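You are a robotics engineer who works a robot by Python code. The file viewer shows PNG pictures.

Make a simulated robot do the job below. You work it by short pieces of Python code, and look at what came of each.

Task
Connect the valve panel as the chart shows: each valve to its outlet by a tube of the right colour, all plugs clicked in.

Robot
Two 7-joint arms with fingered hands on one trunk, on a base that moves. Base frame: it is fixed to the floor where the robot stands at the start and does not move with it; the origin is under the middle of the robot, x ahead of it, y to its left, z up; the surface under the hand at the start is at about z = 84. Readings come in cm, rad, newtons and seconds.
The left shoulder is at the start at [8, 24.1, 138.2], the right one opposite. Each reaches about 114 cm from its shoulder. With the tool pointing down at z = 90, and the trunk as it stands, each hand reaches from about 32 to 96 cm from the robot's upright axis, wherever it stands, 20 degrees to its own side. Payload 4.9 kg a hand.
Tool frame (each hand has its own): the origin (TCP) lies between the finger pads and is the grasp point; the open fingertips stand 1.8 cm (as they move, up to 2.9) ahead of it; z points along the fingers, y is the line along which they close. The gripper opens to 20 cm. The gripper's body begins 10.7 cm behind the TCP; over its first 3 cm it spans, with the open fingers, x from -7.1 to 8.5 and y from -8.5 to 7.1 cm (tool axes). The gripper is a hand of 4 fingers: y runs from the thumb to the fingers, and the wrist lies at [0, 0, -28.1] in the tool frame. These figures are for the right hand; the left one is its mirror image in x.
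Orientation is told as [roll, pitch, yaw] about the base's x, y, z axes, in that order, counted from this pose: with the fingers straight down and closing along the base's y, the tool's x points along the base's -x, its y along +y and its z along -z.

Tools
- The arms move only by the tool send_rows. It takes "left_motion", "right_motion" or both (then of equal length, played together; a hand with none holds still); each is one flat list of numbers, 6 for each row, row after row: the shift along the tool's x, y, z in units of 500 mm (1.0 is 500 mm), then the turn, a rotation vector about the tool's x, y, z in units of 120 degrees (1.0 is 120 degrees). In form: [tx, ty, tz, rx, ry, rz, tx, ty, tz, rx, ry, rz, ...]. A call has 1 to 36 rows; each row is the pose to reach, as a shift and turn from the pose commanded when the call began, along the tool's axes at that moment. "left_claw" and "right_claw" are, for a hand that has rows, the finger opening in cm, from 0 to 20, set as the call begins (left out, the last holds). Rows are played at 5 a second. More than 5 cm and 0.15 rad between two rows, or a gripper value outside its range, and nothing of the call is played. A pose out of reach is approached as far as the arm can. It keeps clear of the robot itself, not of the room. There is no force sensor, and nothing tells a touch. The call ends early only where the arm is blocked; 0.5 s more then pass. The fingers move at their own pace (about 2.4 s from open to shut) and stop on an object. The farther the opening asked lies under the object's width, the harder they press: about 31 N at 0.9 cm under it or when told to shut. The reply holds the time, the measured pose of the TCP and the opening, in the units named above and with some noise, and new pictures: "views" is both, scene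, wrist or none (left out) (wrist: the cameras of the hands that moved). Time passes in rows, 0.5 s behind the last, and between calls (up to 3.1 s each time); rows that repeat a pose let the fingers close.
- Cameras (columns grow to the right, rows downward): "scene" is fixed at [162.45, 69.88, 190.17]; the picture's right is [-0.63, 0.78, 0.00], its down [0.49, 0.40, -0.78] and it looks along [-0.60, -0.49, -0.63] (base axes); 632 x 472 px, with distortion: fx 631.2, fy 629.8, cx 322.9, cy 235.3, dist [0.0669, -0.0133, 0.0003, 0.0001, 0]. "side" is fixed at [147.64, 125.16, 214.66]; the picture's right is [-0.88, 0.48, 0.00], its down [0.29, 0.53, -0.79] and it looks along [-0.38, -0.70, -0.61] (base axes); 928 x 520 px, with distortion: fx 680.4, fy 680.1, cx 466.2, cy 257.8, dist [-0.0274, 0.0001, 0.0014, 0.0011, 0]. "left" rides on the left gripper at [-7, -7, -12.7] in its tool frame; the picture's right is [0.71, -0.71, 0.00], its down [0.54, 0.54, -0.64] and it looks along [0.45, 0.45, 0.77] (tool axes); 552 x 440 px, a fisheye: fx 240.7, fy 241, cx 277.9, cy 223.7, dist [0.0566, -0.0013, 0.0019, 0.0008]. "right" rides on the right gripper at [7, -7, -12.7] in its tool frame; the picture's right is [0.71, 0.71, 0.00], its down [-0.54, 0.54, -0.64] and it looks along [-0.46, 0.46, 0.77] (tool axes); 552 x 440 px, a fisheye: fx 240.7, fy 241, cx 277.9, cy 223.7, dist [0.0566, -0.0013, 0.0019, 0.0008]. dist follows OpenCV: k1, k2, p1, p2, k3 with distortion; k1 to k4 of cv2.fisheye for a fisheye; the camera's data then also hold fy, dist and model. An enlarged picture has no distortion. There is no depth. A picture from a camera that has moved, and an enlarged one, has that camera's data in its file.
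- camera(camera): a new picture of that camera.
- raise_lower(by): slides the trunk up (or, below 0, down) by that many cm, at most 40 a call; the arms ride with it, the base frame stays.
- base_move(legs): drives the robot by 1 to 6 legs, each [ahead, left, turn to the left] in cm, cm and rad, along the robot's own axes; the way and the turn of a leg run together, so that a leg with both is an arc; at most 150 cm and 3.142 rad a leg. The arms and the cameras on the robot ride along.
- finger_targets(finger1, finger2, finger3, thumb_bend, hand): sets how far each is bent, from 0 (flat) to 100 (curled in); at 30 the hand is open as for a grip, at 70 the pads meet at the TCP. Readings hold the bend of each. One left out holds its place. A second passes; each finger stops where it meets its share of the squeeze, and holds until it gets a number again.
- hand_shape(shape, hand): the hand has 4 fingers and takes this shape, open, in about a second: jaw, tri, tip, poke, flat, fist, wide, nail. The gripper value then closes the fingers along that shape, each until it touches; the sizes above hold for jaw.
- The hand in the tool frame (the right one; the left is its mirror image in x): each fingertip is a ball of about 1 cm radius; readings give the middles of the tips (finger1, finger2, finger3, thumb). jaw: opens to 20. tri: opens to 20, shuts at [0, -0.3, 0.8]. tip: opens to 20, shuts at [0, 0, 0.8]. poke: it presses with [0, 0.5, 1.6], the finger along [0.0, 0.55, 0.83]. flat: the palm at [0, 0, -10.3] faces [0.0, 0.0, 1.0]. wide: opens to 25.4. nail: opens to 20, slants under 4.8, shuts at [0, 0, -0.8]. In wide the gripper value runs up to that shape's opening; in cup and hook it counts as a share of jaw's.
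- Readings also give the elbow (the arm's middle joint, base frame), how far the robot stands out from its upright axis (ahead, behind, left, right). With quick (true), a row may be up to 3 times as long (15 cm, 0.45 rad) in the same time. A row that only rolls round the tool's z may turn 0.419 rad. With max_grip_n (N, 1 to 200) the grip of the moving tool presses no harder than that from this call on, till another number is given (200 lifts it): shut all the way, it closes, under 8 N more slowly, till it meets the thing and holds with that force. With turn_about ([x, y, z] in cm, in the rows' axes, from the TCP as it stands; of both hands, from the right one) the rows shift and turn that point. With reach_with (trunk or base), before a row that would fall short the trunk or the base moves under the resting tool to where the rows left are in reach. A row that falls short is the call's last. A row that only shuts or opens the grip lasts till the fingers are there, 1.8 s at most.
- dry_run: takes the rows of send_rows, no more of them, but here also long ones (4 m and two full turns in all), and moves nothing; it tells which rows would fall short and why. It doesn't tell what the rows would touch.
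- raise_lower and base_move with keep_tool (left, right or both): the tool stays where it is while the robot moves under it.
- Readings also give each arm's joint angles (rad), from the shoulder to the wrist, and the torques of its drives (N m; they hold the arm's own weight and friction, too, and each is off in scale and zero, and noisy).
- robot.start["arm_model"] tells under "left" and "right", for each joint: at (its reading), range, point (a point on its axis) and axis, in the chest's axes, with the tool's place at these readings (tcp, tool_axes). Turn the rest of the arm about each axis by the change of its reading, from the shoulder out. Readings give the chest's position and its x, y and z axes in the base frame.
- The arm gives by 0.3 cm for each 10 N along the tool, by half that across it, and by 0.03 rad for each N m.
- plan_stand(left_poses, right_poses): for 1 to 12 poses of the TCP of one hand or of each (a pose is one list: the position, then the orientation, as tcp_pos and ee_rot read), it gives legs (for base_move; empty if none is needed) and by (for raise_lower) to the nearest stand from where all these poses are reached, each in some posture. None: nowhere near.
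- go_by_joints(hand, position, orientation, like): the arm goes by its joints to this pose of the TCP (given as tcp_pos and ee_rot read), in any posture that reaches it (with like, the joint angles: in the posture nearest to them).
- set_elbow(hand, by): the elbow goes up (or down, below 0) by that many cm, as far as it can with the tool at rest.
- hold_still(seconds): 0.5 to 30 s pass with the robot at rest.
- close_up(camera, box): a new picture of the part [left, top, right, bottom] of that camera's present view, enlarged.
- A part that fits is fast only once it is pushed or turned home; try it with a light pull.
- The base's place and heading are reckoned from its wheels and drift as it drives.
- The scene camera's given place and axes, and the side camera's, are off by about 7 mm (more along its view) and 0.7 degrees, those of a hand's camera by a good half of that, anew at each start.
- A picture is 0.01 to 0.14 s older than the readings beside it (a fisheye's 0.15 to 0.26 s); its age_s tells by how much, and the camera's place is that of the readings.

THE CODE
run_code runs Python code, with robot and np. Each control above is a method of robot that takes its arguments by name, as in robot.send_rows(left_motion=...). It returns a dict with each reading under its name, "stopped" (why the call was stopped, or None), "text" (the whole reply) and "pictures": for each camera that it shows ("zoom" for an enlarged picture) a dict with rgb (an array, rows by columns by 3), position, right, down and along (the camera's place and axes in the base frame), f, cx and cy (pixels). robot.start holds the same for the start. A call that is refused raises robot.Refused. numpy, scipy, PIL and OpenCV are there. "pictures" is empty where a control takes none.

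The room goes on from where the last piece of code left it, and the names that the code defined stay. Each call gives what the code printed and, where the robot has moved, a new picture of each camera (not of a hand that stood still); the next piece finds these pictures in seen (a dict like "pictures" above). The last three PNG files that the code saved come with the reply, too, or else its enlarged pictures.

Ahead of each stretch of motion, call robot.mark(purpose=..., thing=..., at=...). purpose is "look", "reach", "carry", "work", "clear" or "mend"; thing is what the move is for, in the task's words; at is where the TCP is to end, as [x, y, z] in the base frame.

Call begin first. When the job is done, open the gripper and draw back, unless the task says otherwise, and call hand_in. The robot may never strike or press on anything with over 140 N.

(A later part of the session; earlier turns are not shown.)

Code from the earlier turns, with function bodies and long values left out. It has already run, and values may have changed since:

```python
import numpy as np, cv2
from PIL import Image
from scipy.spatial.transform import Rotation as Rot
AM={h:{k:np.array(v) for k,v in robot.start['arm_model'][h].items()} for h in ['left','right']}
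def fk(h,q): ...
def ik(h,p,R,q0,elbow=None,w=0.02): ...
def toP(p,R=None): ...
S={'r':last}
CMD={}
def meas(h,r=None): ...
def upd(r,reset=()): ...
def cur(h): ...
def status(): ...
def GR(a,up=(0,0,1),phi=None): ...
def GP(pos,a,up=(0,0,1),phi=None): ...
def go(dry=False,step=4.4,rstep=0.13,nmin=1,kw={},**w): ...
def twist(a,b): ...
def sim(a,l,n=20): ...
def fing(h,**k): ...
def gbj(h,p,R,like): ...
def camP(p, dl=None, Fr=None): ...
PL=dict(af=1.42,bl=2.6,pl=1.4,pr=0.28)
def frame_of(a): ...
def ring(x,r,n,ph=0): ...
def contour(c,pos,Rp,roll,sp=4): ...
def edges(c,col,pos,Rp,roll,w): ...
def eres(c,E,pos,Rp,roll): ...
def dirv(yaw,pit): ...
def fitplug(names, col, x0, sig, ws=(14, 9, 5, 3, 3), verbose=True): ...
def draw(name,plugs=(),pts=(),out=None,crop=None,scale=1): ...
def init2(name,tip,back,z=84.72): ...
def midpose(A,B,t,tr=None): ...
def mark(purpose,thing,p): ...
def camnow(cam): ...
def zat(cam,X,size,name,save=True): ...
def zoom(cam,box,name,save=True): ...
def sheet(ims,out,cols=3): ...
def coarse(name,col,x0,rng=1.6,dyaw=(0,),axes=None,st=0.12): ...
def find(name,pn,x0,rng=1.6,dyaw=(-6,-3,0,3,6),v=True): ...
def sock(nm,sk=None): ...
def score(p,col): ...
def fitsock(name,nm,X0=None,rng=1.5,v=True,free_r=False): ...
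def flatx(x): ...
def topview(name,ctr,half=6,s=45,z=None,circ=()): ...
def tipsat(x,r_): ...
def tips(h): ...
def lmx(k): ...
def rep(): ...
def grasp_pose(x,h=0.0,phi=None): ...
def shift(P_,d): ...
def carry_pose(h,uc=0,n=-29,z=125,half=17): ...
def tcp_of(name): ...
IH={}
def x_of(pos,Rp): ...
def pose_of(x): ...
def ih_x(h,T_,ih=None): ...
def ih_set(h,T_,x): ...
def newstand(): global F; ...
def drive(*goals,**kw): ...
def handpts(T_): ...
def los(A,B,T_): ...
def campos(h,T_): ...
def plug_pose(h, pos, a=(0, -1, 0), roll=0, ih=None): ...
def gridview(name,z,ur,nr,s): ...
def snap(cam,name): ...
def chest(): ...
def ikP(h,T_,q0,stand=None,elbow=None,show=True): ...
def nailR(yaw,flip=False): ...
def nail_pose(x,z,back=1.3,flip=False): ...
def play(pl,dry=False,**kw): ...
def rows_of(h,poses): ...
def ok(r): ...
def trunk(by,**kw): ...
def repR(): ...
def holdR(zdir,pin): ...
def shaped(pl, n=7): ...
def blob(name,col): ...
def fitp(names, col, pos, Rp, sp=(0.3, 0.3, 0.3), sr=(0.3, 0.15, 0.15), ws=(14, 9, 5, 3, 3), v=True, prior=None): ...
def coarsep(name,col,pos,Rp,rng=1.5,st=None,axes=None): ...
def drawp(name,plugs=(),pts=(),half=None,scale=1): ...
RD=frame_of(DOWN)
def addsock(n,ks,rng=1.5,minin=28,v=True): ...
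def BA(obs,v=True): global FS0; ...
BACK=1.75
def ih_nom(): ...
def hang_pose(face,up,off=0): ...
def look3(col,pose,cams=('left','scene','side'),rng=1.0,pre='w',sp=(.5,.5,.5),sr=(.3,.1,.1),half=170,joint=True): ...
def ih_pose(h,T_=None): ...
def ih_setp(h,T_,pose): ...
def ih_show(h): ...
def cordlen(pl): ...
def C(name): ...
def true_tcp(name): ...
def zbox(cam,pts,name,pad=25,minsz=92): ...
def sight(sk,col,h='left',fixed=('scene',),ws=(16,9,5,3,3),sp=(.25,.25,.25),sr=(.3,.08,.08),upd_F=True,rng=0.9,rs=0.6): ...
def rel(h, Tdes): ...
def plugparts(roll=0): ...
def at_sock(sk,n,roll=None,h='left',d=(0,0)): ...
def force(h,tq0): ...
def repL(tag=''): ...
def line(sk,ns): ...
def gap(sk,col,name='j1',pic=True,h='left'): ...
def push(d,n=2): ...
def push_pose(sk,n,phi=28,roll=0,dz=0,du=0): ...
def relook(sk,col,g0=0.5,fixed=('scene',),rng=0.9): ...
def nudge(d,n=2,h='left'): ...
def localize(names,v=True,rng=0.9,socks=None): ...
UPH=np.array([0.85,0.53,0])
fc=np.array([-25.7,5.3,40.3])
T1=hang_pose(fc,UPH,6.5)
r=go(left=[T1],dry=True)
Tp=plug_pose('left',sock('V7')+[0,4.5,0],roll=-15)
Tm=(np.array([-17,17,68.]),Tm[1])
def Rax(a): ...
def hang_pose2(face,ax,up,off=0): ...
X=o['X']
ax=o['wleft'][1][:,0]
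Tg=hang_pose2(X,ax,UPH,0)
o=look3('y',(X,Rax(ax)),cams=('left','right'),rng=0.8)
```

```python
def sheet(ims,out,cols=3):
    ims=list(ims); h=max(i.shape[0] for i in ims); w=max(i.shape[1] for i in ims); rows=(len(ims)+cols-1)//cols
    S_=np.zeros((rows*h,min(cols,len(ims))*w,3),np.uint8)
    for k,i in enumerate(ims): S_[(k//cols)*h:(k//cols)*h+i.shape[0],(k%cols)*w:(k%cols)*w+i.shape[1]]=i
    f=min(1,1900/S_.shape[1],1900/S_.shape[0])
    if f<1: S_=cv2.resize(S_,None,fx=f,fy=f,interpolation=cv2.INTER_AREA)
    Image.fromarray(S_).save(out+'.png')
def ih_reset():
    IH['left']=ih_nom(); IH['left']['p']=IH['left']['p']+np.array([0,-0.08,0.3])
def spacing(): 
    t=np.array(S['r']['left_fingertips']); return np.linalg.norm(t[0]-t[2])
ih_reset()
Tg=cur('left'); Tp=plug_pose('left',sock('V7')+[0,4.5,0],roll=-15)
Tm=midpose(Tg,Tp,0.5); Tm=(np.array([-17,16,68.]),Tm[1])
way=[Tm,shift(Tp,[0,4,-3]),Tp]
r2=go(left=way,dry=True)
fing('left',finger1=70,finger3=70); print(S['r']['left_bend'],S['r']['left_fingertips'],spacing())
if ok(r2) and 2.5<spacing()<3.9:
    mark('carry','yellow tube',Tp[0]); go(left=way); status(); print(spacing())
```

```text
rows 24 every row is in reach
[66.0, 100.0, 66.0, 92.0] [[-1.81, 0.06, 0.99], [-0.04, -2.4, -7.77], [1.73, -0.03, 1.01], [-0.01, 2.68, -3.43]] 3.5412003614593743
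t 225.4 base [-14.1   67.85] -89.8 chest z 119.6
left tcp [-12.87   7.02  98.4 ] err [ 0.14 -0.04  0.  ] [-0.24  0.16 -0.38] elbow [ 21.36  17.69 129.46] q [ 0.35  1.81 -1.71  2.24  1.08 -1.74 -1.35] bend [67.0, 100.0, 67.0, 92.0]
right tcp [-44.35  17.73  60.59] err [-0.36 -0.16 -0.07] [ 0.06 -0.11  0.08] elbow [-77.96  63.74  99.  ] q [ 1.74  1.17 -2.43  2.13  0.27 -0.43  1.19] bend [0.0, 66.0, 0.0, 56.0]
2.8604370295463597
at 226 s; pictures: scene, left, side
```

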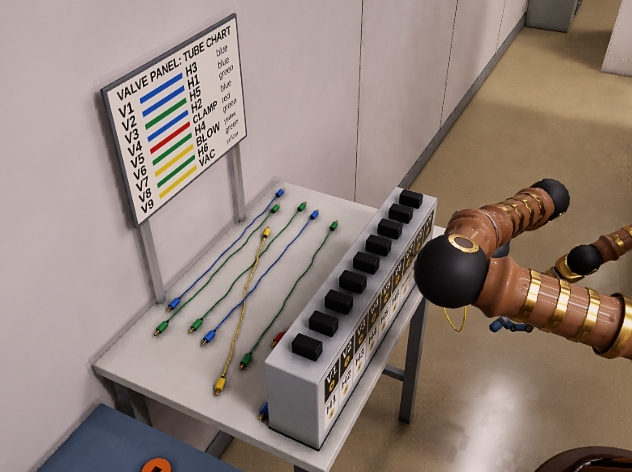

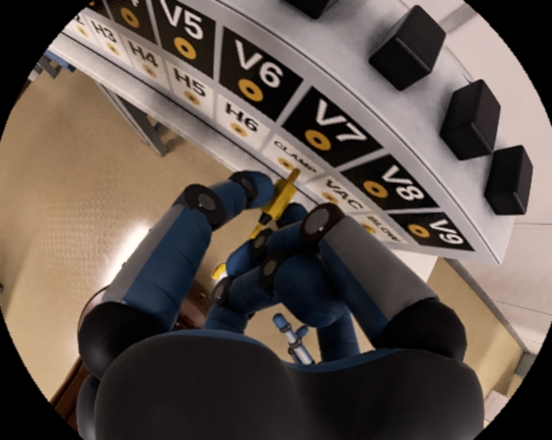

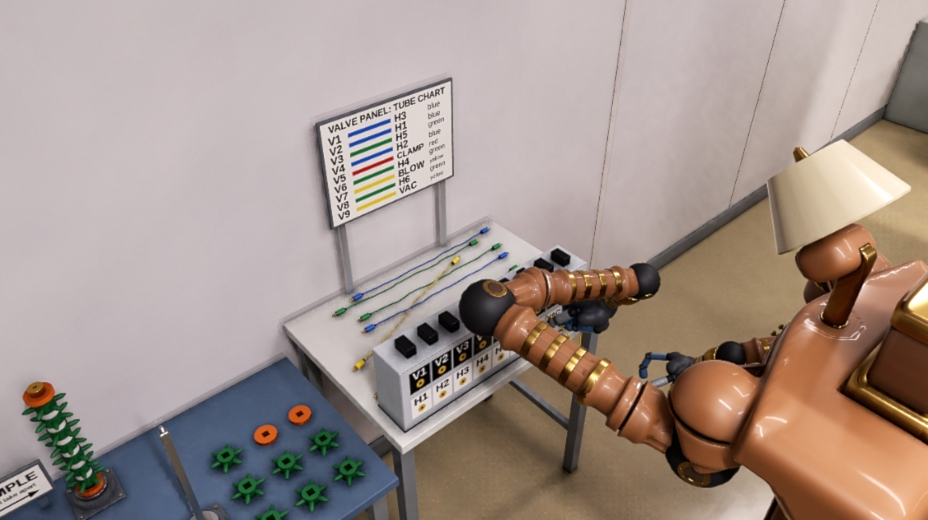

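```python
f1=sight('V7','y'); print(spacing())
```

```text
left [('V7', 37), ('H7', 52), ('H8', 50), ('V5', 59), ('V6', 60), ('V7', 55), ('V8', 51), ('V9', 46), ('H6', 38)] shift [-0.18 -0.05  0.14] rot [-0.07  0.07  0.13] res 0.7
scene [('V6', 58), ('V7', 57), ('V8', 60), ('H7', 33)] shift [ 0.   -0.02  0.01] rot [ 0. -0. -0.] res 0.3
['i1', 'iscene'] [-12.8    4.33  97.51] axis [-0. -1.  0.] d [-0.17  0.02 -0.08] [-1.2  0.2  0.2] ['142/203', '0/107']
left face from pinch (ax,left,up) [ 1.83  0.02 -0.26] axis left/up deg [ 0.2 -0.2]
tip - socket (u,n,z) [-0.01  2.89 -0.04] face [-0.01  4.33 -0.04] axis err deg (u,z) [-0.1  0. ]
2.8604370295463597
at 226 s; pictures: a.png
```

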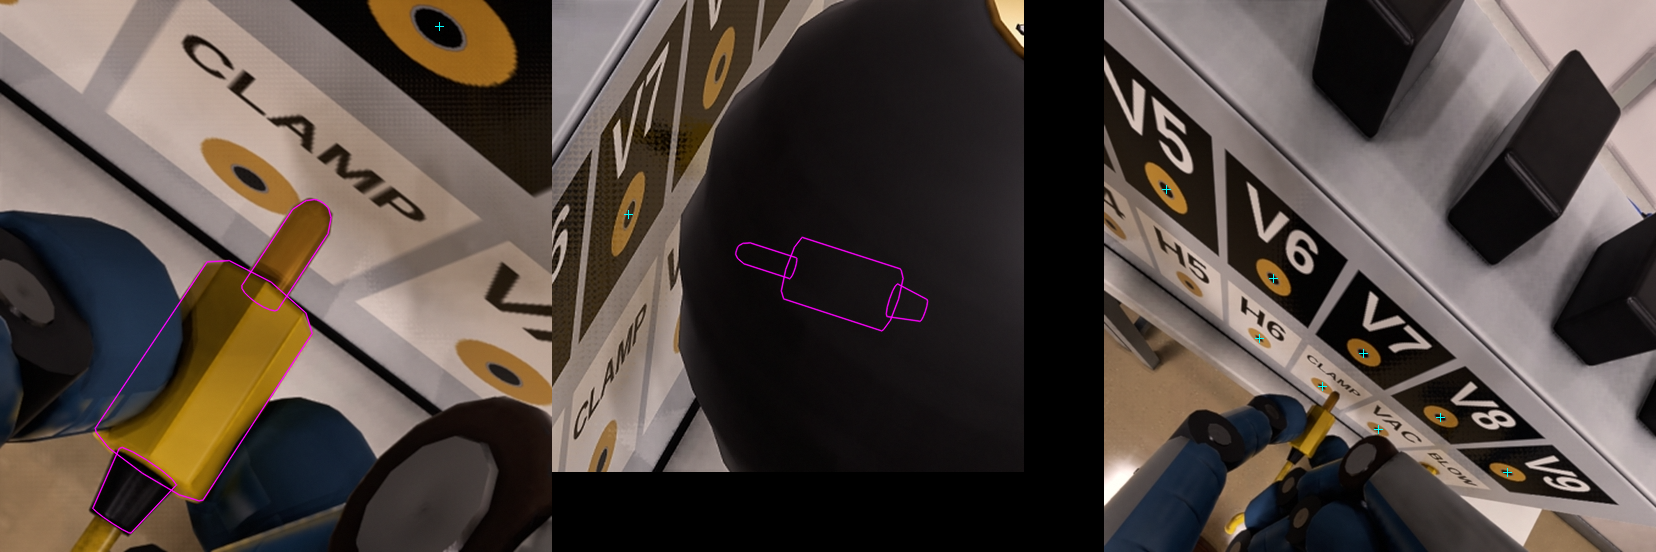

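```python
print(AM['left']['range'].T)
q0=np.array(S['r']['left_joint angles'])
p,R,pts,_=fk('left',q0); c,Rb=chest(); print(pts@Rb.T+c)
T_=cur('left')
for el in ([20,55,-22],[10,60,-40],[0,60,-10],[30,40,-50]):
    ikP('left',T_,q0,elbow=el)
for el in ([20,55,-22],[10,60,-40]):
    ikP('left',push_pose('V7',2,3),q0,elbow=el)
    ikP('left',push_pose('V7',2,3),[1.5,.6,-2,2,0,0,0],elbow=el)
```

```text
[[-1.87 -1.15 -2.57  0.03 -2.86 -2.01 -3.  ]
 [ 1.87  2.16  2.57  2.57  2.86  2.01  3.  ]]
[[  9.71  60.67 130.73]
 [  9.73  60.62 119.7 ]
 [ 14.26  48.4  122.9 ]
 [ 21.04  18.34 129.8 ]
 [  7.5   18.02 126.91]
 [-18.58  25.65 119.85]
 [-17.19  21.18 114.64]]
left [-13.02   7.07  98.4 ] err 0.01 [ 0.37  1.49 -1.53  2.22  0.88 -2.01 -1.57] elbow [ 22.1   17.57 116.33] wrist [-18.65  24.74 119.47]
left [-13.02   7.07  98.4 ] err 0.02 [ 0.37  1.49 -1.53  2.22  0.88 -2.01 -1.57] elbow [ 22.11  17.57 116.32] wrist [-18.64  24.74 119.47]
left [-13.02   7.07  98.4 ] err 0.01 [ 0.37  1.49 -1.53  2.22  0.88 -2.01 -1.57] elbow [ 22.1   17.57 116.33] wrist [-18.65  24.74 119.47]
left [-13.02   7.07  98.4 ] err 0.02 [ 0.37  1.49 -1.53  2.22  0.88 -2.01 -1.57] elbow [ 22.1   17.57 116.32] wrist [-18.65  24.73 119.47]
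left [-12.79   2.9   97.59] err 0.00 [ 0.7   0.81 -1.83  2.31 -0.68 -1.6  -1.9 ] elbow [27.24 33.56 88.41] wrist [-12.78  30.93  99.06]
left [-12.79   2.9   97.59] err 0.00 [ 0.7   0.81 -1.83  2.31 -0.68 -1.6  -1.9 ] elbow [27.24 33.56 88.41] wrist [-12.78  30.93  99.06]
left [-12.79   2.9   97.59] err 0.01 [ 0.8   0.52 -1.75  2.31 -0.78 -1.38 -2.14] elbow [22.5  42.6  80.58] wrist [-12.78  30.93  99.06]
left [-12.79   2.9   97.59] err 0.01 [ 0.8   0.52 -1.75  2.31 -0.78 -1.38 -2.14] elbow [22.5  42.6  80.58] wrist [-12.78  30.93  99.06]
at 226 s; pictures: none, as the robot has not moved
```

```python
CS=C('s1')['position'] if False else camnow('scene')['position']; CD=camnow('side')['position']; print(CS,CD)
def segdist(p0,p1,q0,q1,n=40):
    a=p0+np.linspace(0,1,n)[:,None]*(p1-p0); d=(q1-q0); t=np.clip(((a-q0)@d)/(d@d),0,1); return np.linalg.norm(a-(q0+t[:,None]*d),axis=1).min()
def post(h,T_,q0,stand,elbow=None):
    c=np.array([stand[0],stand[1],stand[3]],float); Rb=Rot.from_euler('z',np.radians(stand[2])).as_matrix()
    q,e,pts=ik(h,Rb.T@(T_[0]-c),Rb.T@T_[1],np.array(q0,float),elbow=None if elbow is None else np.array(elbow,float),w=0.01)
    return q,e,pts@Rb.T+c
for cz in (120,130,140,150):
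    for el in (None,[10,60,-40]):
        q,e,P_=post('left',T_,q0,(-14.1,67.85,-89.8,cz),el)
        print(cz,'e%.2f'%e,q,'elbow',P_[3],'clear %.1f'%min(segdist(P_[1],P_[3],CS,sock('V7')+[0,3,0]),segdist(P_[3],P_[5],CS,sock('V7')+[0,3,0])))
```

```text
[ 91.27  32.08 191.73] [ 87.21  87.75 214.54]
120 e0.00 [ 0.35  1.79 -1.72  2.22  1.07 -1.73 -1.37] elbow [ 21.04  18.19 129.63] clear 5.5
120 e0.02 [ 0.37  1.48 -1.54  2.22  0.87 -2.01 -1.57] elbow [ 22.11  17.59 116.34] clear 9.7
130 e0.00 [ 0.31  1.67 -1.91  2.19  0.89 -1.68 -1.29] elbow [ 19.61  16.92 133.47] clear 6.2
130 e0.02 [ 0.4   1.23 -1.64  2.19  0.57 -2.01 -1.66] elbow [ 22.38  20.15 115.23] clear 11.9
140 e0.00 [ 0.27  1.54 -2.07  2.1   0.72 -1.63 -1.24] elbow [ 18.07  16.58 136.98] clear 9.1
140 e0.01 [ 0.46  0.53 -1.43  2.1  -0.17 -1.96 -2.32] elbow [ 16.59  37.9  101.95] clear 23.8
150 e0.00 [ 0.22  1.4  -2.19  1.95  0.58 -1.56 -1.2 ] elbow [ 16.3   17.21 140.53] clear 12.9
150 e0.01 [ 0.61  0.48 -1.64  1.95 -0.23 -1.76 -2.23] elbow [ 18.2   41.48 110.35] clear 25.1
at 226 s; pictures: none, as the robot has not moved
```

```python
mark('carry','yellow tube',cur('left')[0])
Tkeep=CMD['left']
r=trunk(19,keep_tool='left'); status()
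r=robot.set_elbow(hand='left',by=-32); upd(r,('left',)); status(); print(r['text'][:300])
```

```text
t 229.1 base [-14.1   67.85] -89.8 chest z 138.21
left tcp [-12.87   6.9   98.12] err [0. 0. 0.] [0. 0. 0.] elbow [ 18.18  15.86 137.06] q [ 0.26  1.58 -2.05  2.13  0.75 -1.64 -1.21] bend [67.0, 100.0, 67.0, 92.0]
right tcp [-44.06  17.67  79.57] err [0. 0. 0.] [0. 0. 0.] elbow [-77.93  63.7  118.11] q [ 1.74  1.17 -2.43  2.14  0.27 -0.43  1.2 ] bend [0.0, 66.0, 0.0, 56.0]
t 231.7 base [-14.1   67.85] -89.8 chest z 138.16
left tcp [-12.89   6.92  98.17] err [0. 0. 0.] [0. 0. 0.] elbow [ 22.02  28.09 108.94] q [ 0.47  0.86 -1.62  2.13  0.16 -2.01 -1.96] bend [67.0, 100.0, 67.0, 92.0]
right tcp [-44.08  17.71  79.6 ] err [-0.02  0.05  0.03] [0. 0. 0.] elbow [-77.65  63.76 117.98] q [ 1.74  1.17 -2.43  2.14  0.27 -0.43  1.2 ] bend [0.0, 66.0, 0.0, 56.0]
time_s: 231.7
left_tcp_pos: [65.59, 23.39, 98.17]
left_ee_rot: [-0.678, -0.26, 0.206]
left_opening: 3.98
left_shape: fingers
left_bend: [67.0, 100.0, 67.0, 92.0]
left_fingertips: [[-1.34, -0.02, 1.13], [-0.04, -2.4, -7.77], [1.52, -0.05, 1.09], [-0.01, 2.68, -3.43]]
left_joint angles: [0.466, 0.862,
at 232 s; pictures: scene, right, side
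```

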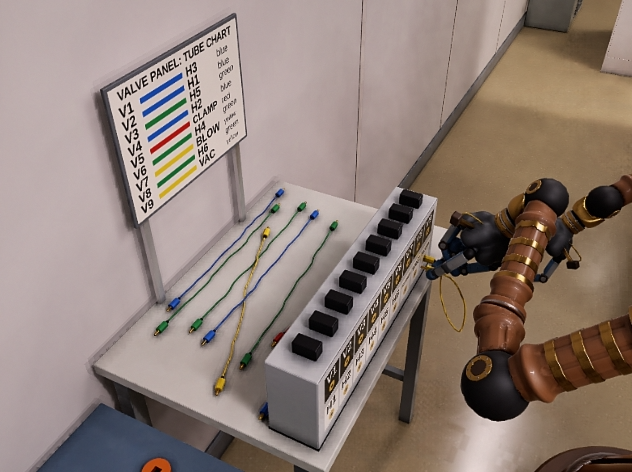

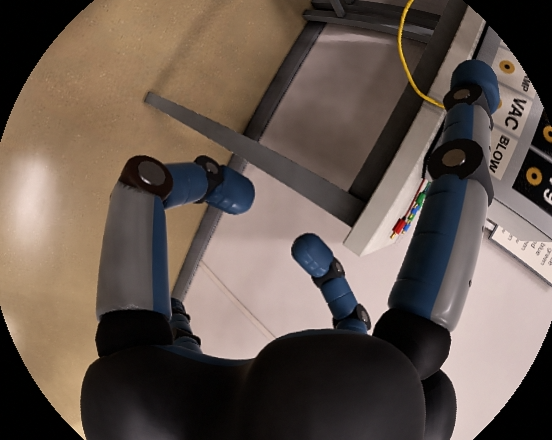

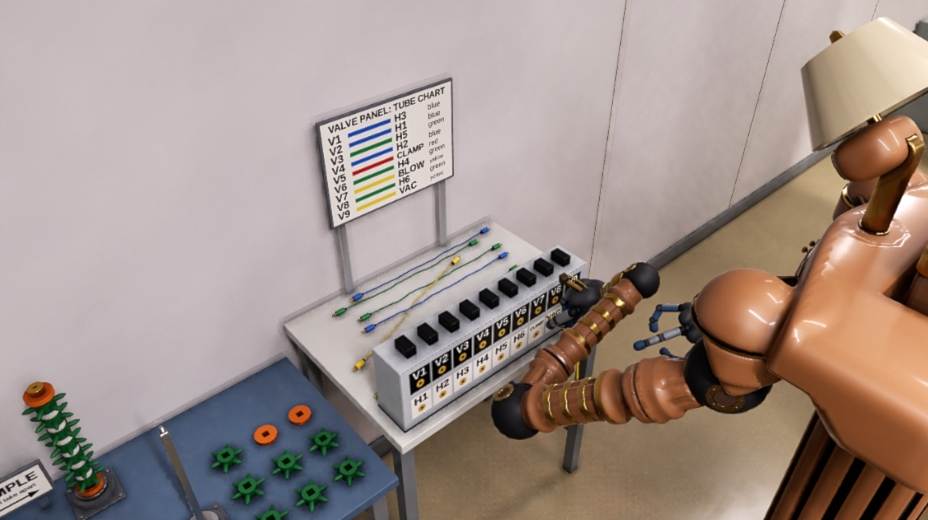

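```python
f1=sight('V7','y'); print(spacing())
```

```text
left [('H7', 56), ('H8', 41), ('V5', 59), ('V6', 59), ('V7', 60), ('V8', 54), ('V9', 40)] shift [-0.3  -0.26  0.1 ] rot [-0.03 -0.01  0.09] res 0.5
scene [('V6', 58), ('V7', 58), ('V8', 55), ('H7', 33), ('H8', 55)] shift [ 0.   -0.02  0.  ] rot [ 0. -0. -0.] res 0.4
['i1', 'iscene'] [-12.89   4.36  97.48] axis [ 0.   -1.   -0.01] d [-0.03  0.02  0.06] [-0.7  0.1  0.1] ['136/205', '59/105']
left face from pinch (ax,left,up) [ 1.8   0.04 -0.2 ] axis left/up deg [ 0.3 -0.3]
tip - socket (u,n,z) [-0.1   2.91 -0.07] face [-0.1   4.36 -0.06] axis err deg (u,z) [ 0.1 -0.4]
2.8604370295463597
at 232 s; pictures: a.png
```

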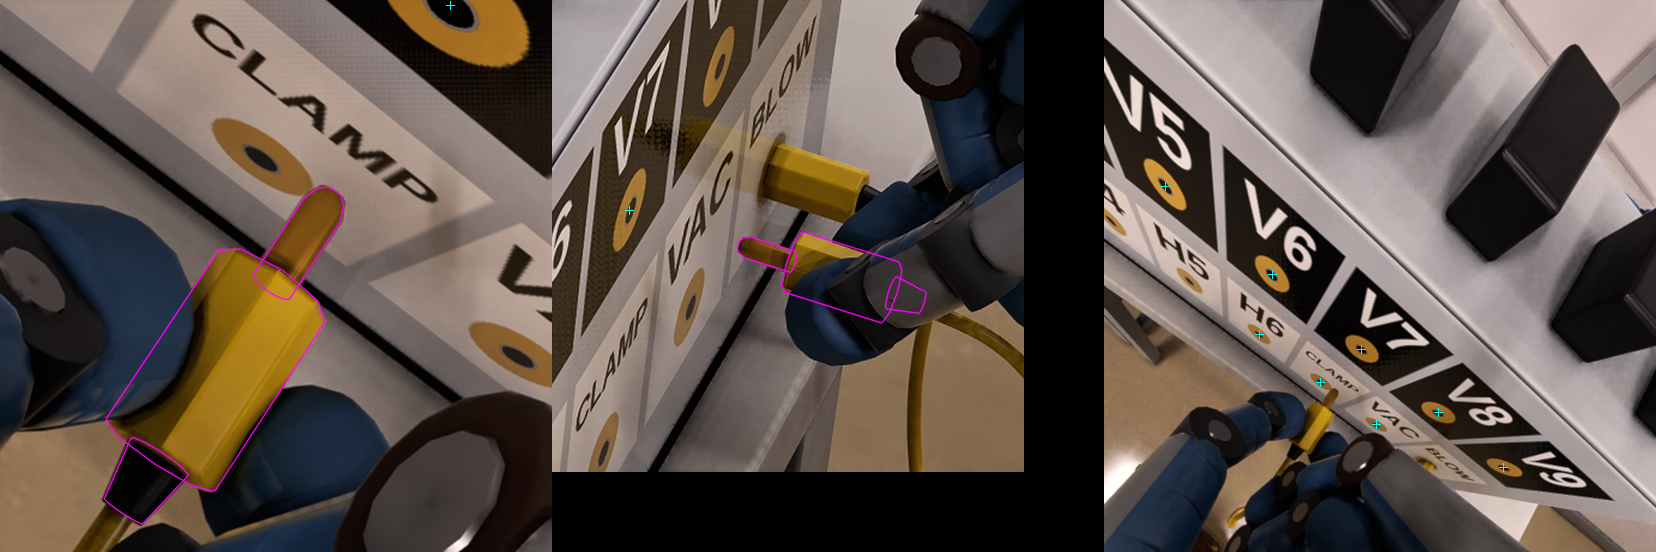

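```python
mark('work','yellow tube',at_sock('V7',0.4)[0])
go(left=[rel('left',at_sock('V7',PL['pl']+0.55))],step=1.5,nmin=2); status()
```

```text
t 232.8 base [-14.1   67.85] -89.8 chest z 138.17
left tcp [-12.69   4.67  98.37] err [0.09 0.11 0.16] [-0.22  0.07  0.32] elbow [ 22.03  27.2  109.6 ] q [ 0.46  0.89 -1.61  2.09  0.17 -1.97 -1.97] bend [67.0, 100.0, 67.0, 92.0]
right tcp [-44.06  17.7   79.61] err [-0.    0.03  0.04] [0. 0. 0.] elbow [-77.65  63.76 117.98] q [ 1.74  1.17 -2.43  2.14  0.27 -0.43  1.2 ] bend [0.0, 66.0, 0.0, 56.0]
at 233 s; pictures: scene, left, side
```

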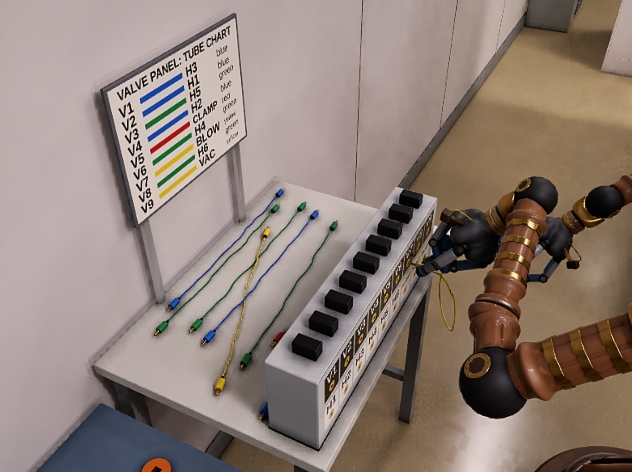

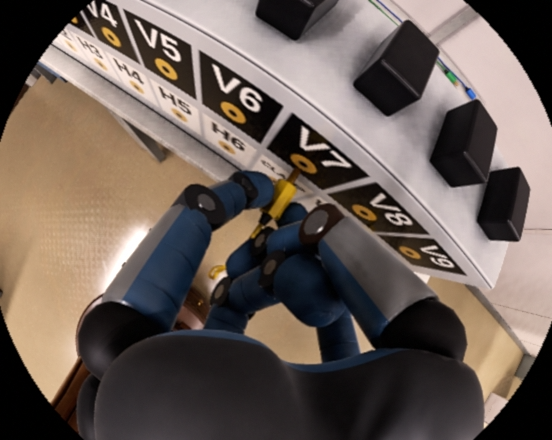

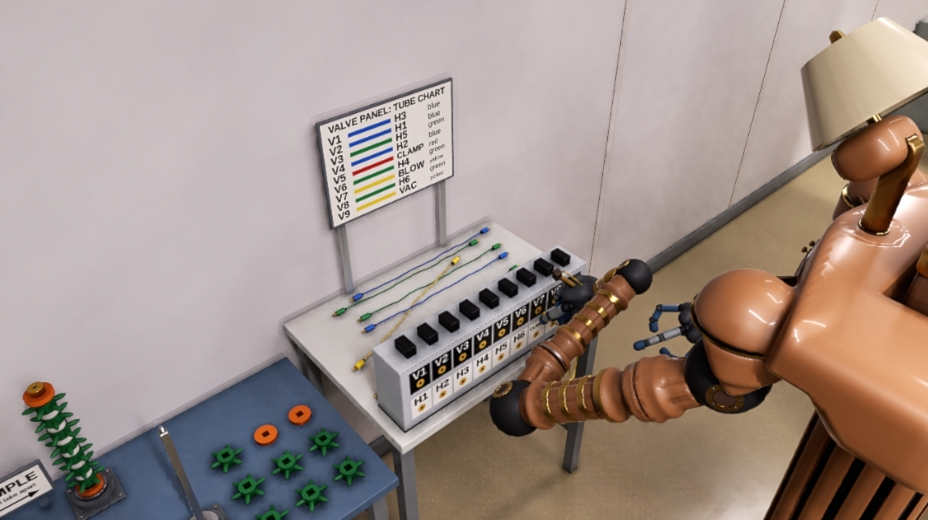

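```python
f1=sight('V7','y'); TQ0=np.array(S['r']['left_joint torques'])
```

```text
left [('V7', 60), ('V5', 54), ('V6', 53), ('V7', 48), ('V8', 48), ('V9', 34)] shift [-0.25 -0.09  0.21] rot [-0.03  0.03  0.07] res 0.7
scene [('V6', 55), ('V7', 55), ('V8', 58), ('H8', 38)] shift [ 0.   -0.02  0.  ] rot [ 0. -0. -0.] res 0.4
['i1', 'iscene'] [-12.68   2.08  97.66] axis [ 0.01 -1.    0.03] d [-0.03  0.03  0.08] [ 0.2 -1.3  0.6] ['143/207', '61/106']
left face from pinch (ax,left,up) [ 1.77  0.08 -0.13] axis left/up deg [1.  0.9]
tip - socket (u,n,z) [0.12 0.63 0.15] face [0.11 2.08 0.11] axis err deg (u,z) [0.4 1.7]
at 233 s; pictures: a.png
```

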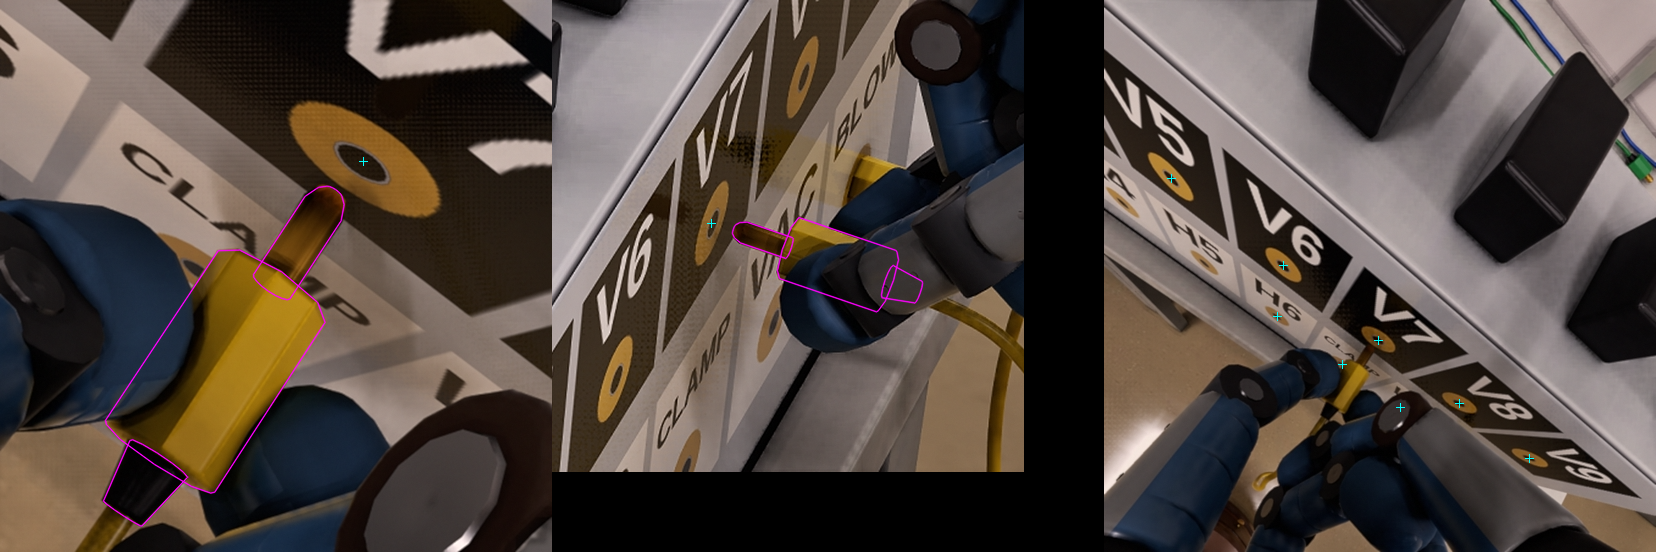

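```python
play({'left':line('V7',[1.8,1.55,1.3,1.0,0.7,0.45])}); repL('in')
```

```text
in err [-0.04  0.19  0.12] F on plug [ 0. -6. -1.] tips [-1.44  0.2   1.09  1.4   0.08  1.12]
at 235 s; pictures: scene, left, side
```

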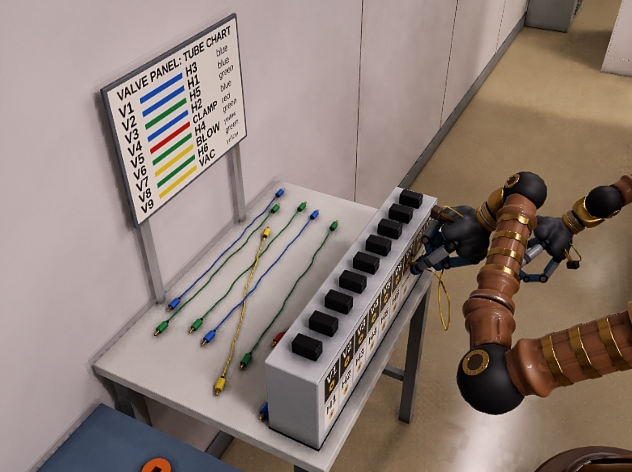

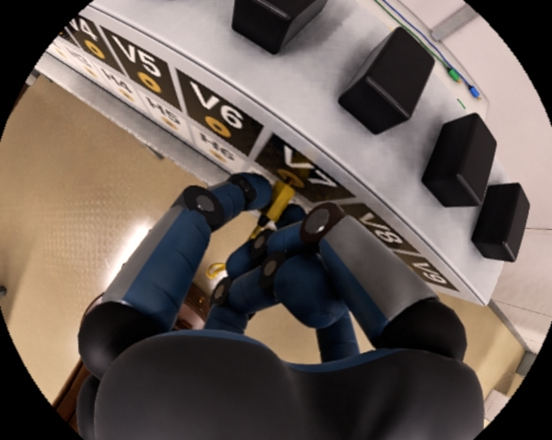

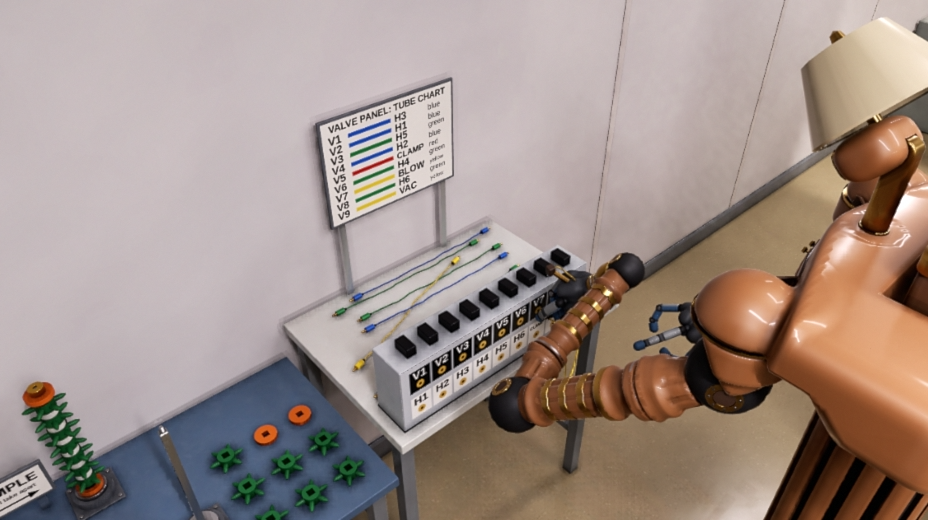

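```python
ims=relook('V7','y'); sheet(ims,'a',2); repL()
```

```text
gap 0.69 axis(u,z) [0.8 2.4] 117 tips [ 1.32  2.31  0.25 -1.44  2.25 -0.44]
 err [-0.04  0.19  0.12] F on plug [ 0. -6. -1.] tips [-1.44  0.2   1.09  1.4   0.08  1.12]
at 235 s; pictures: a.png
```

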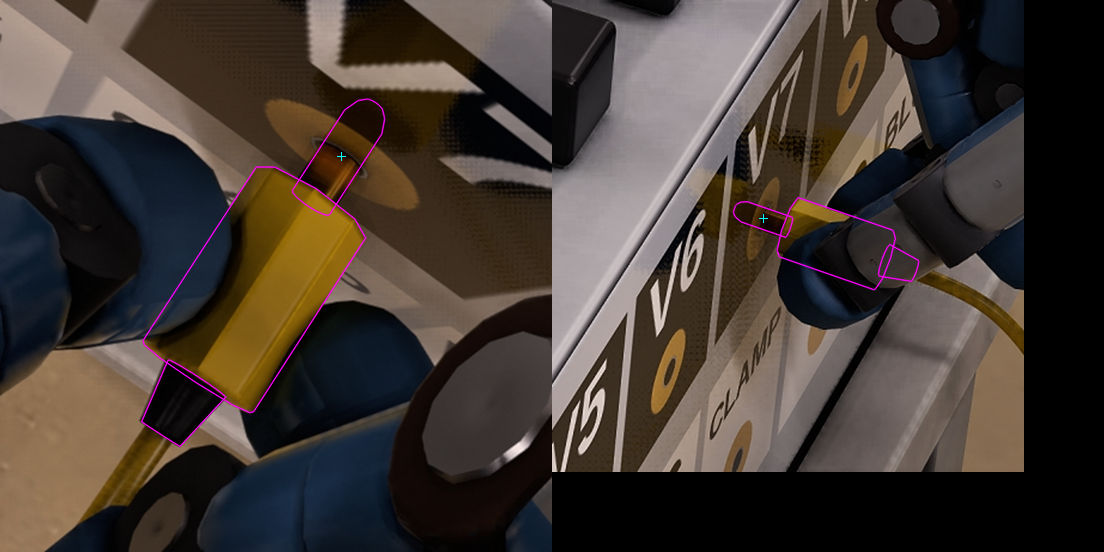

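```python
nudge([0,-0.28,0],1); repL('in')
```

```text
in err [-0.    0.27  0.15] F on plug [ 0. -9. -1.] tips [-1.38  0.22  1.08  1.5   0.16  1.12]
at 235 s; pictures: scene, side
```

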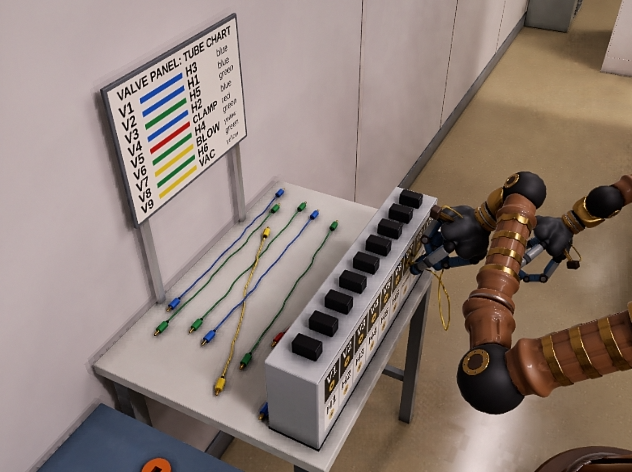

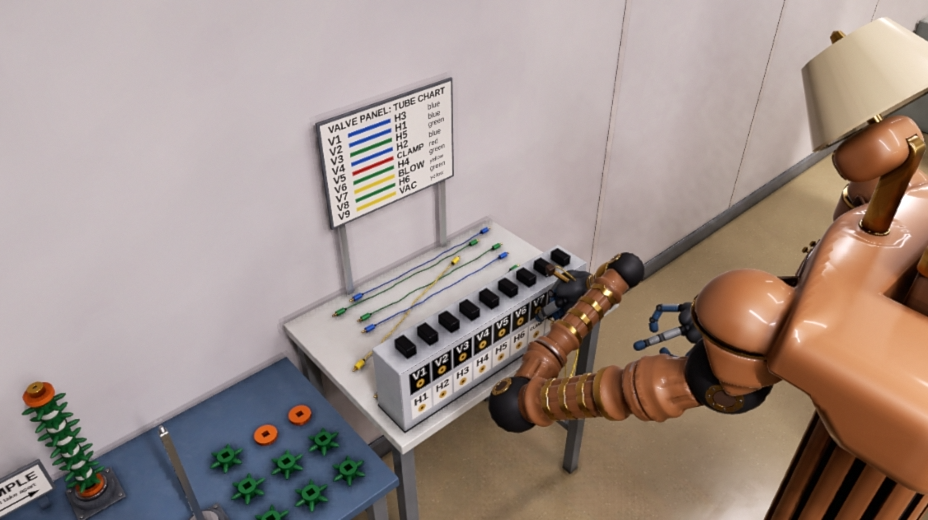

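```python
ims=relook('V7','y'); sheet(ims,'a',2); repL()
Tl=rel('left',push_pose('V7',S['gap']+1.75,3))
r=go(left=[Tl],dry=True,rstep=0.14)
```

```text
gap 0.64 axis(u,z) [1.  3.4] 124 tips [ 1.24  2.26  0.24 -1.55  2.24 -0.49]
 err [-0.    0.27  0.15] F on plug [ 0. -9. -1.] tips [-1.38  0.22  1.08  1.5   0.16  1.12]
rows 8 every row is in reach
at 235 s; pictures: scene, side, a.png
```

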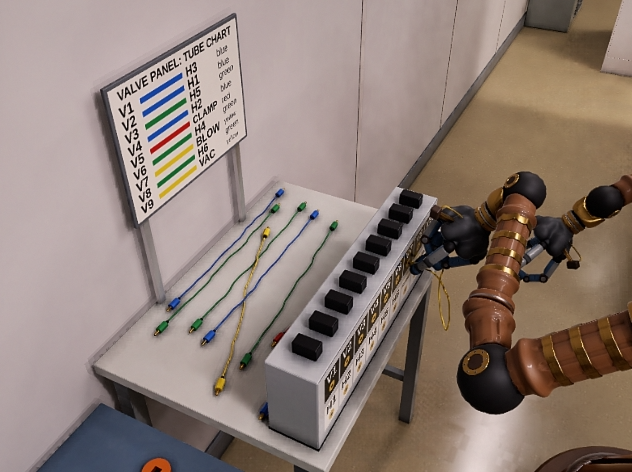

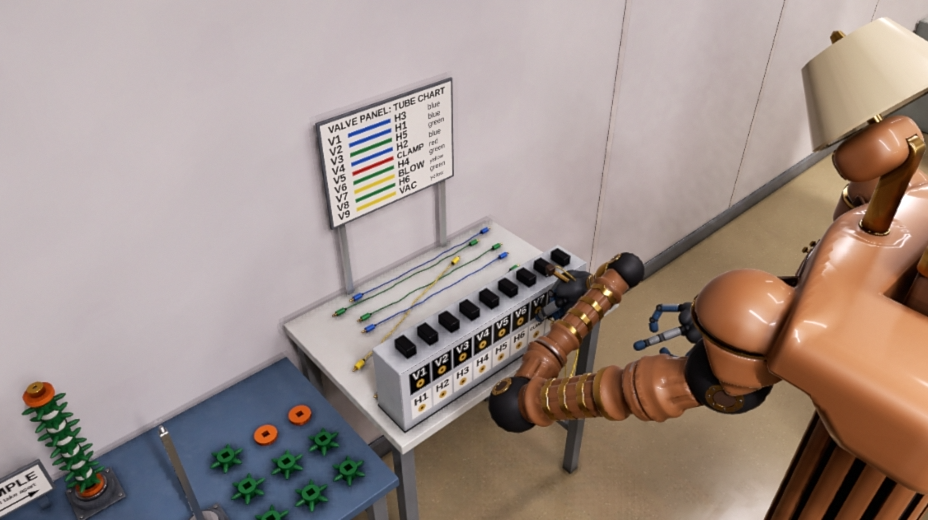

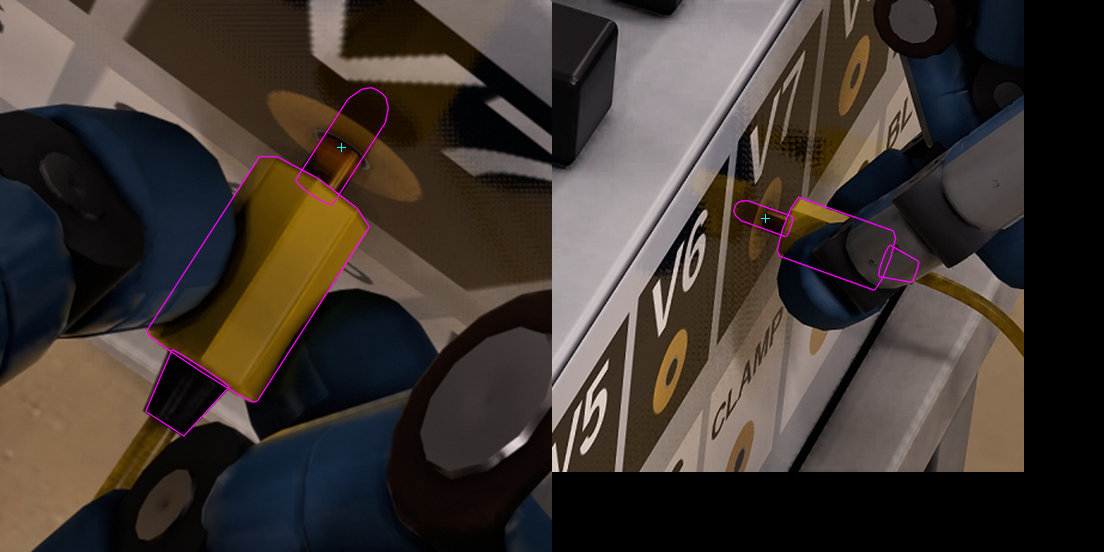

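```python
nudge([0.05,-0.4,0.2],2); repL('push')
```

```text
push err [-0.2   0.39  0.11] F on plug [ -0. -11.  -1.] tips [-1.4   0.49  1.16  1.61  0.37  1.09]
at 236 s; pictures: scene, left, side
```

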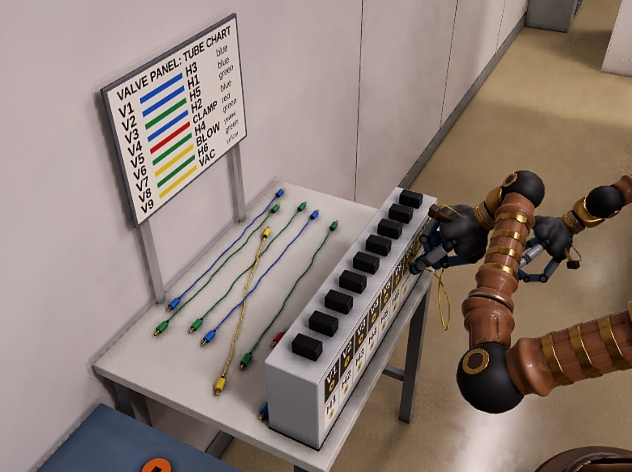

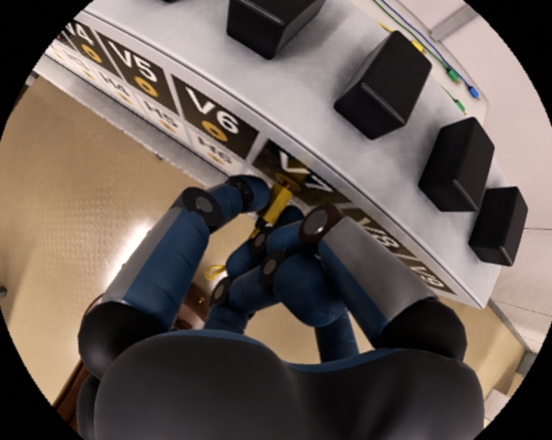

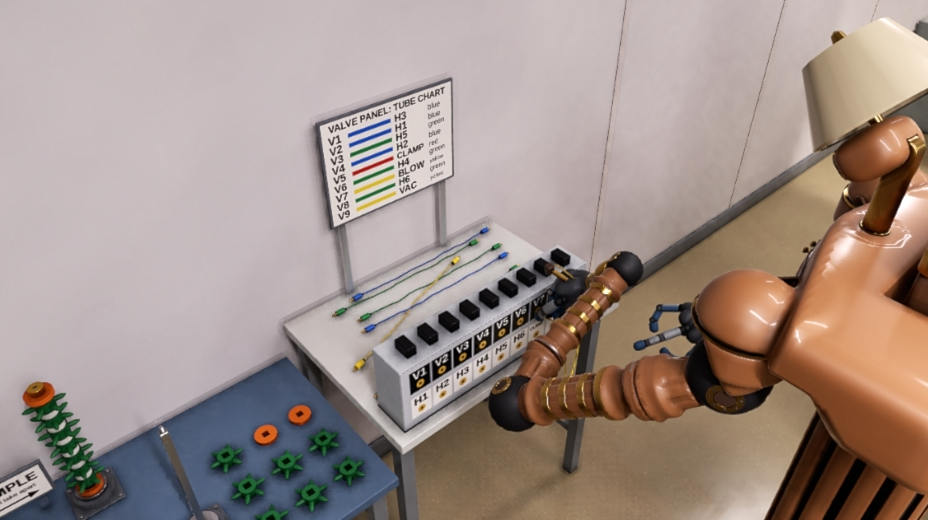

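```python
ims=relook('V7','y'); sheet(ims,'a',2); repL()
```

```text
gap 0.57 axis(u,z) [0.4 2.9] 124 tips [ 1.33  2.14  0.11 -1.61  2.15 -0.54]
 err [-0.2   0.39  0.11] F on plug [ -0. -11.  -1.] tips [-1.4   0.49  1.16  1.61  0.37  1.09]
at 236 s; pictures: a.png
```

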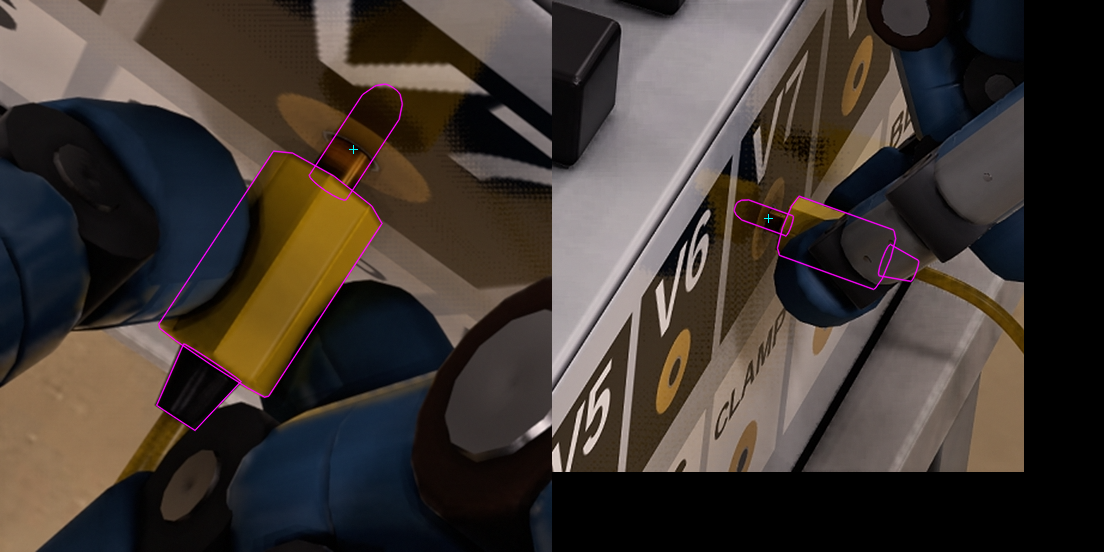

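```python
def open_pinch(b=62):
    fing('left',finger1=b,finger3=b); be=S['r']['left_bend']
    if be[0]>b+2.5 or be[2]>b+2.5:
        print('reopen',be); fing('left',**{k:b for k,i in (('finger1',0),('finger3',2)) if be[i]>b+2.5})
    print('bend',S['r']['left_bend'],'spacing %.2f'%spacing())
# true-minus-measured offset of the tool, from the last sighting
def mkoff(): 
    pm,Rm_=toP(*meas('left')); S['off']=(S['Tt'][0]-pm,S['Tt'][1]@Rm_.T)
def absT(Td): return Td[0]-S['off'][0],S['off'][1].T@Td[1]
mkoff(); print(S['off'][0])
open_pinch(62)
Tl=absT(push_pose('V7',0.57+1.85,3)); mark('work','yellow tube',Tl[0])
T0=cur('left'); Tm=absT(push_pose('V7',0.57+1.85,30,roll=-8))
go(left=[Tm,Tl],rstep=0.14); status()
```

```text
[-0.09 -0.13 -0.  ]
bend [62.0, 100.0, 62.0, 92.0] spacing 5.99
t 239.8 base [-14.1   67.85] -89.8 chest z 138.09
left tcp [-12.82   3.29  97.73] err [-0.12 -0.16  0.13] [-0.14 -0.    0.27] elbow [ 27.73  32.3  107.93] q [ 0.66  0.88 -2.18  2.   -0.83 -1.62 -1.43] bend [62.0, 100.0, 62.0, 92.0]
right tcp [-44.16  17.76  79.47] err [-0.1   0.09 -0.1 ] [-0.05 -0.06 -0.02] elbow [-77.77  63.77 118.04] q [ 1.74  1.17 -2.43  2.14  0.27 -0.43  1.2 ] bend [0.0, 66.0, 0.0, 56.0]
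at 240 s; pictures: scene, left, side
```

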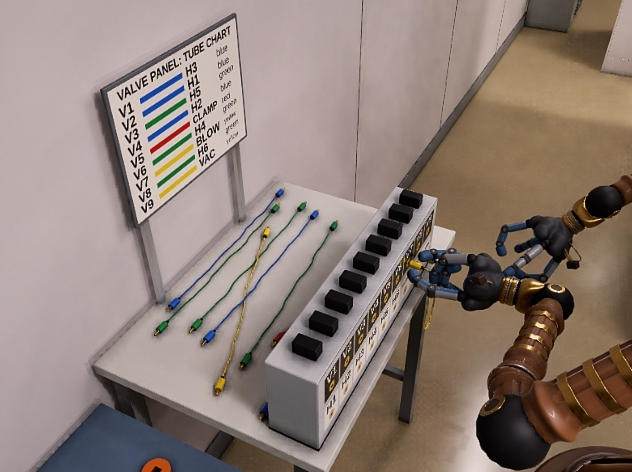

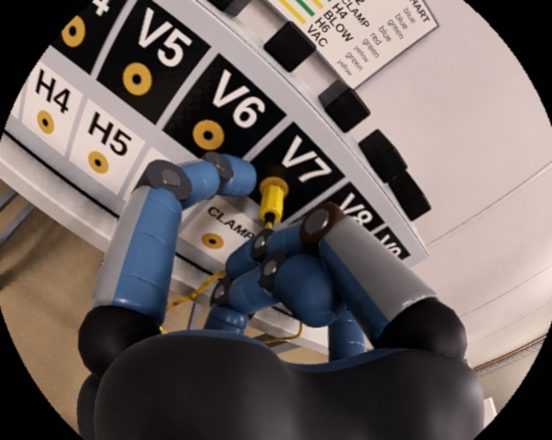

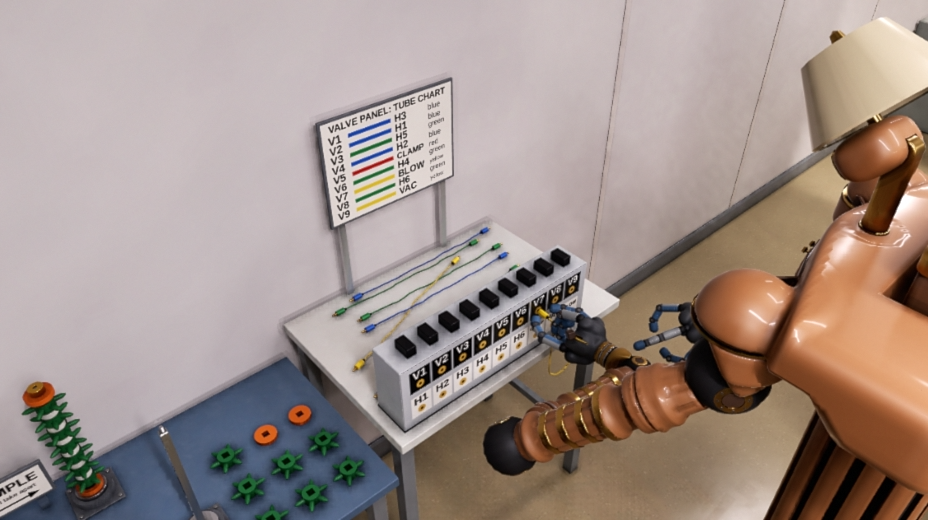

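```python
ims=relook('V7','y'); sheet(ims,'a',2); TQ0=np.array(S['r']['left_joint torques'])
```

```text
gap 0.51 axis(u,z) [1.1 3.8] 166 tips [ 2.88  2.4   0.24 -3.08  2.29  0.31]
at 240 s; pictures: a.png
```

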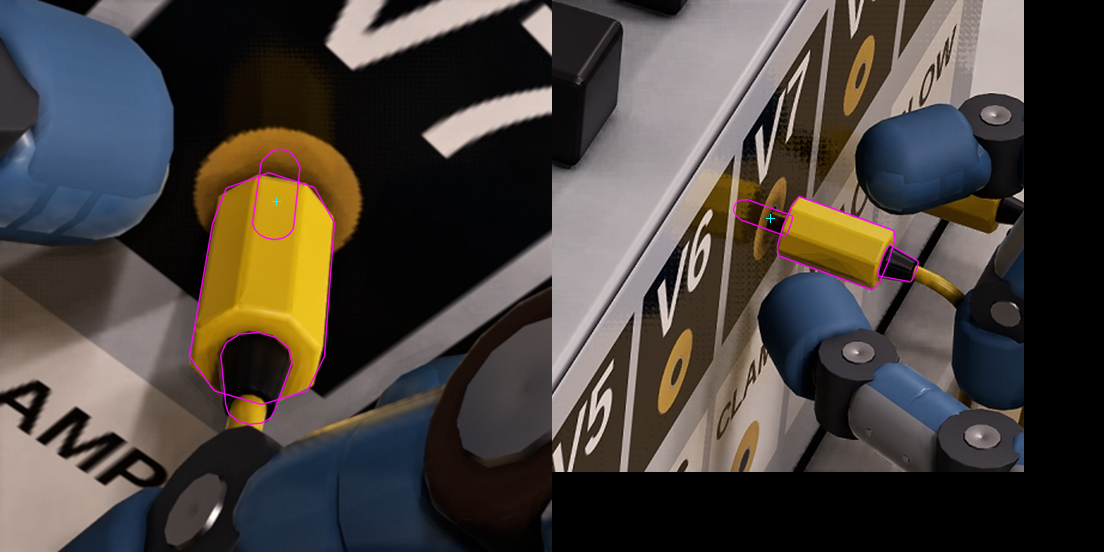

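```python
nudge([0.1,0.1,-0.33],1)
fing('left',finger1=70,finger3=70); print(spacing()); TQ0=np.array(S['r']['left_joint torques'])
nudge([0,-1.05,0.03],4); repL('push'); print(spacing())
```

```text
3.0702117190838814
push err [-0.08  0.42  0.06] F on plug [ 3. -7. -1.] tips [-1.45  0.01  1.02  1.45 -0.13  1.06]
2.903652871815087
at 244 s; pictures: scene, left, side
```

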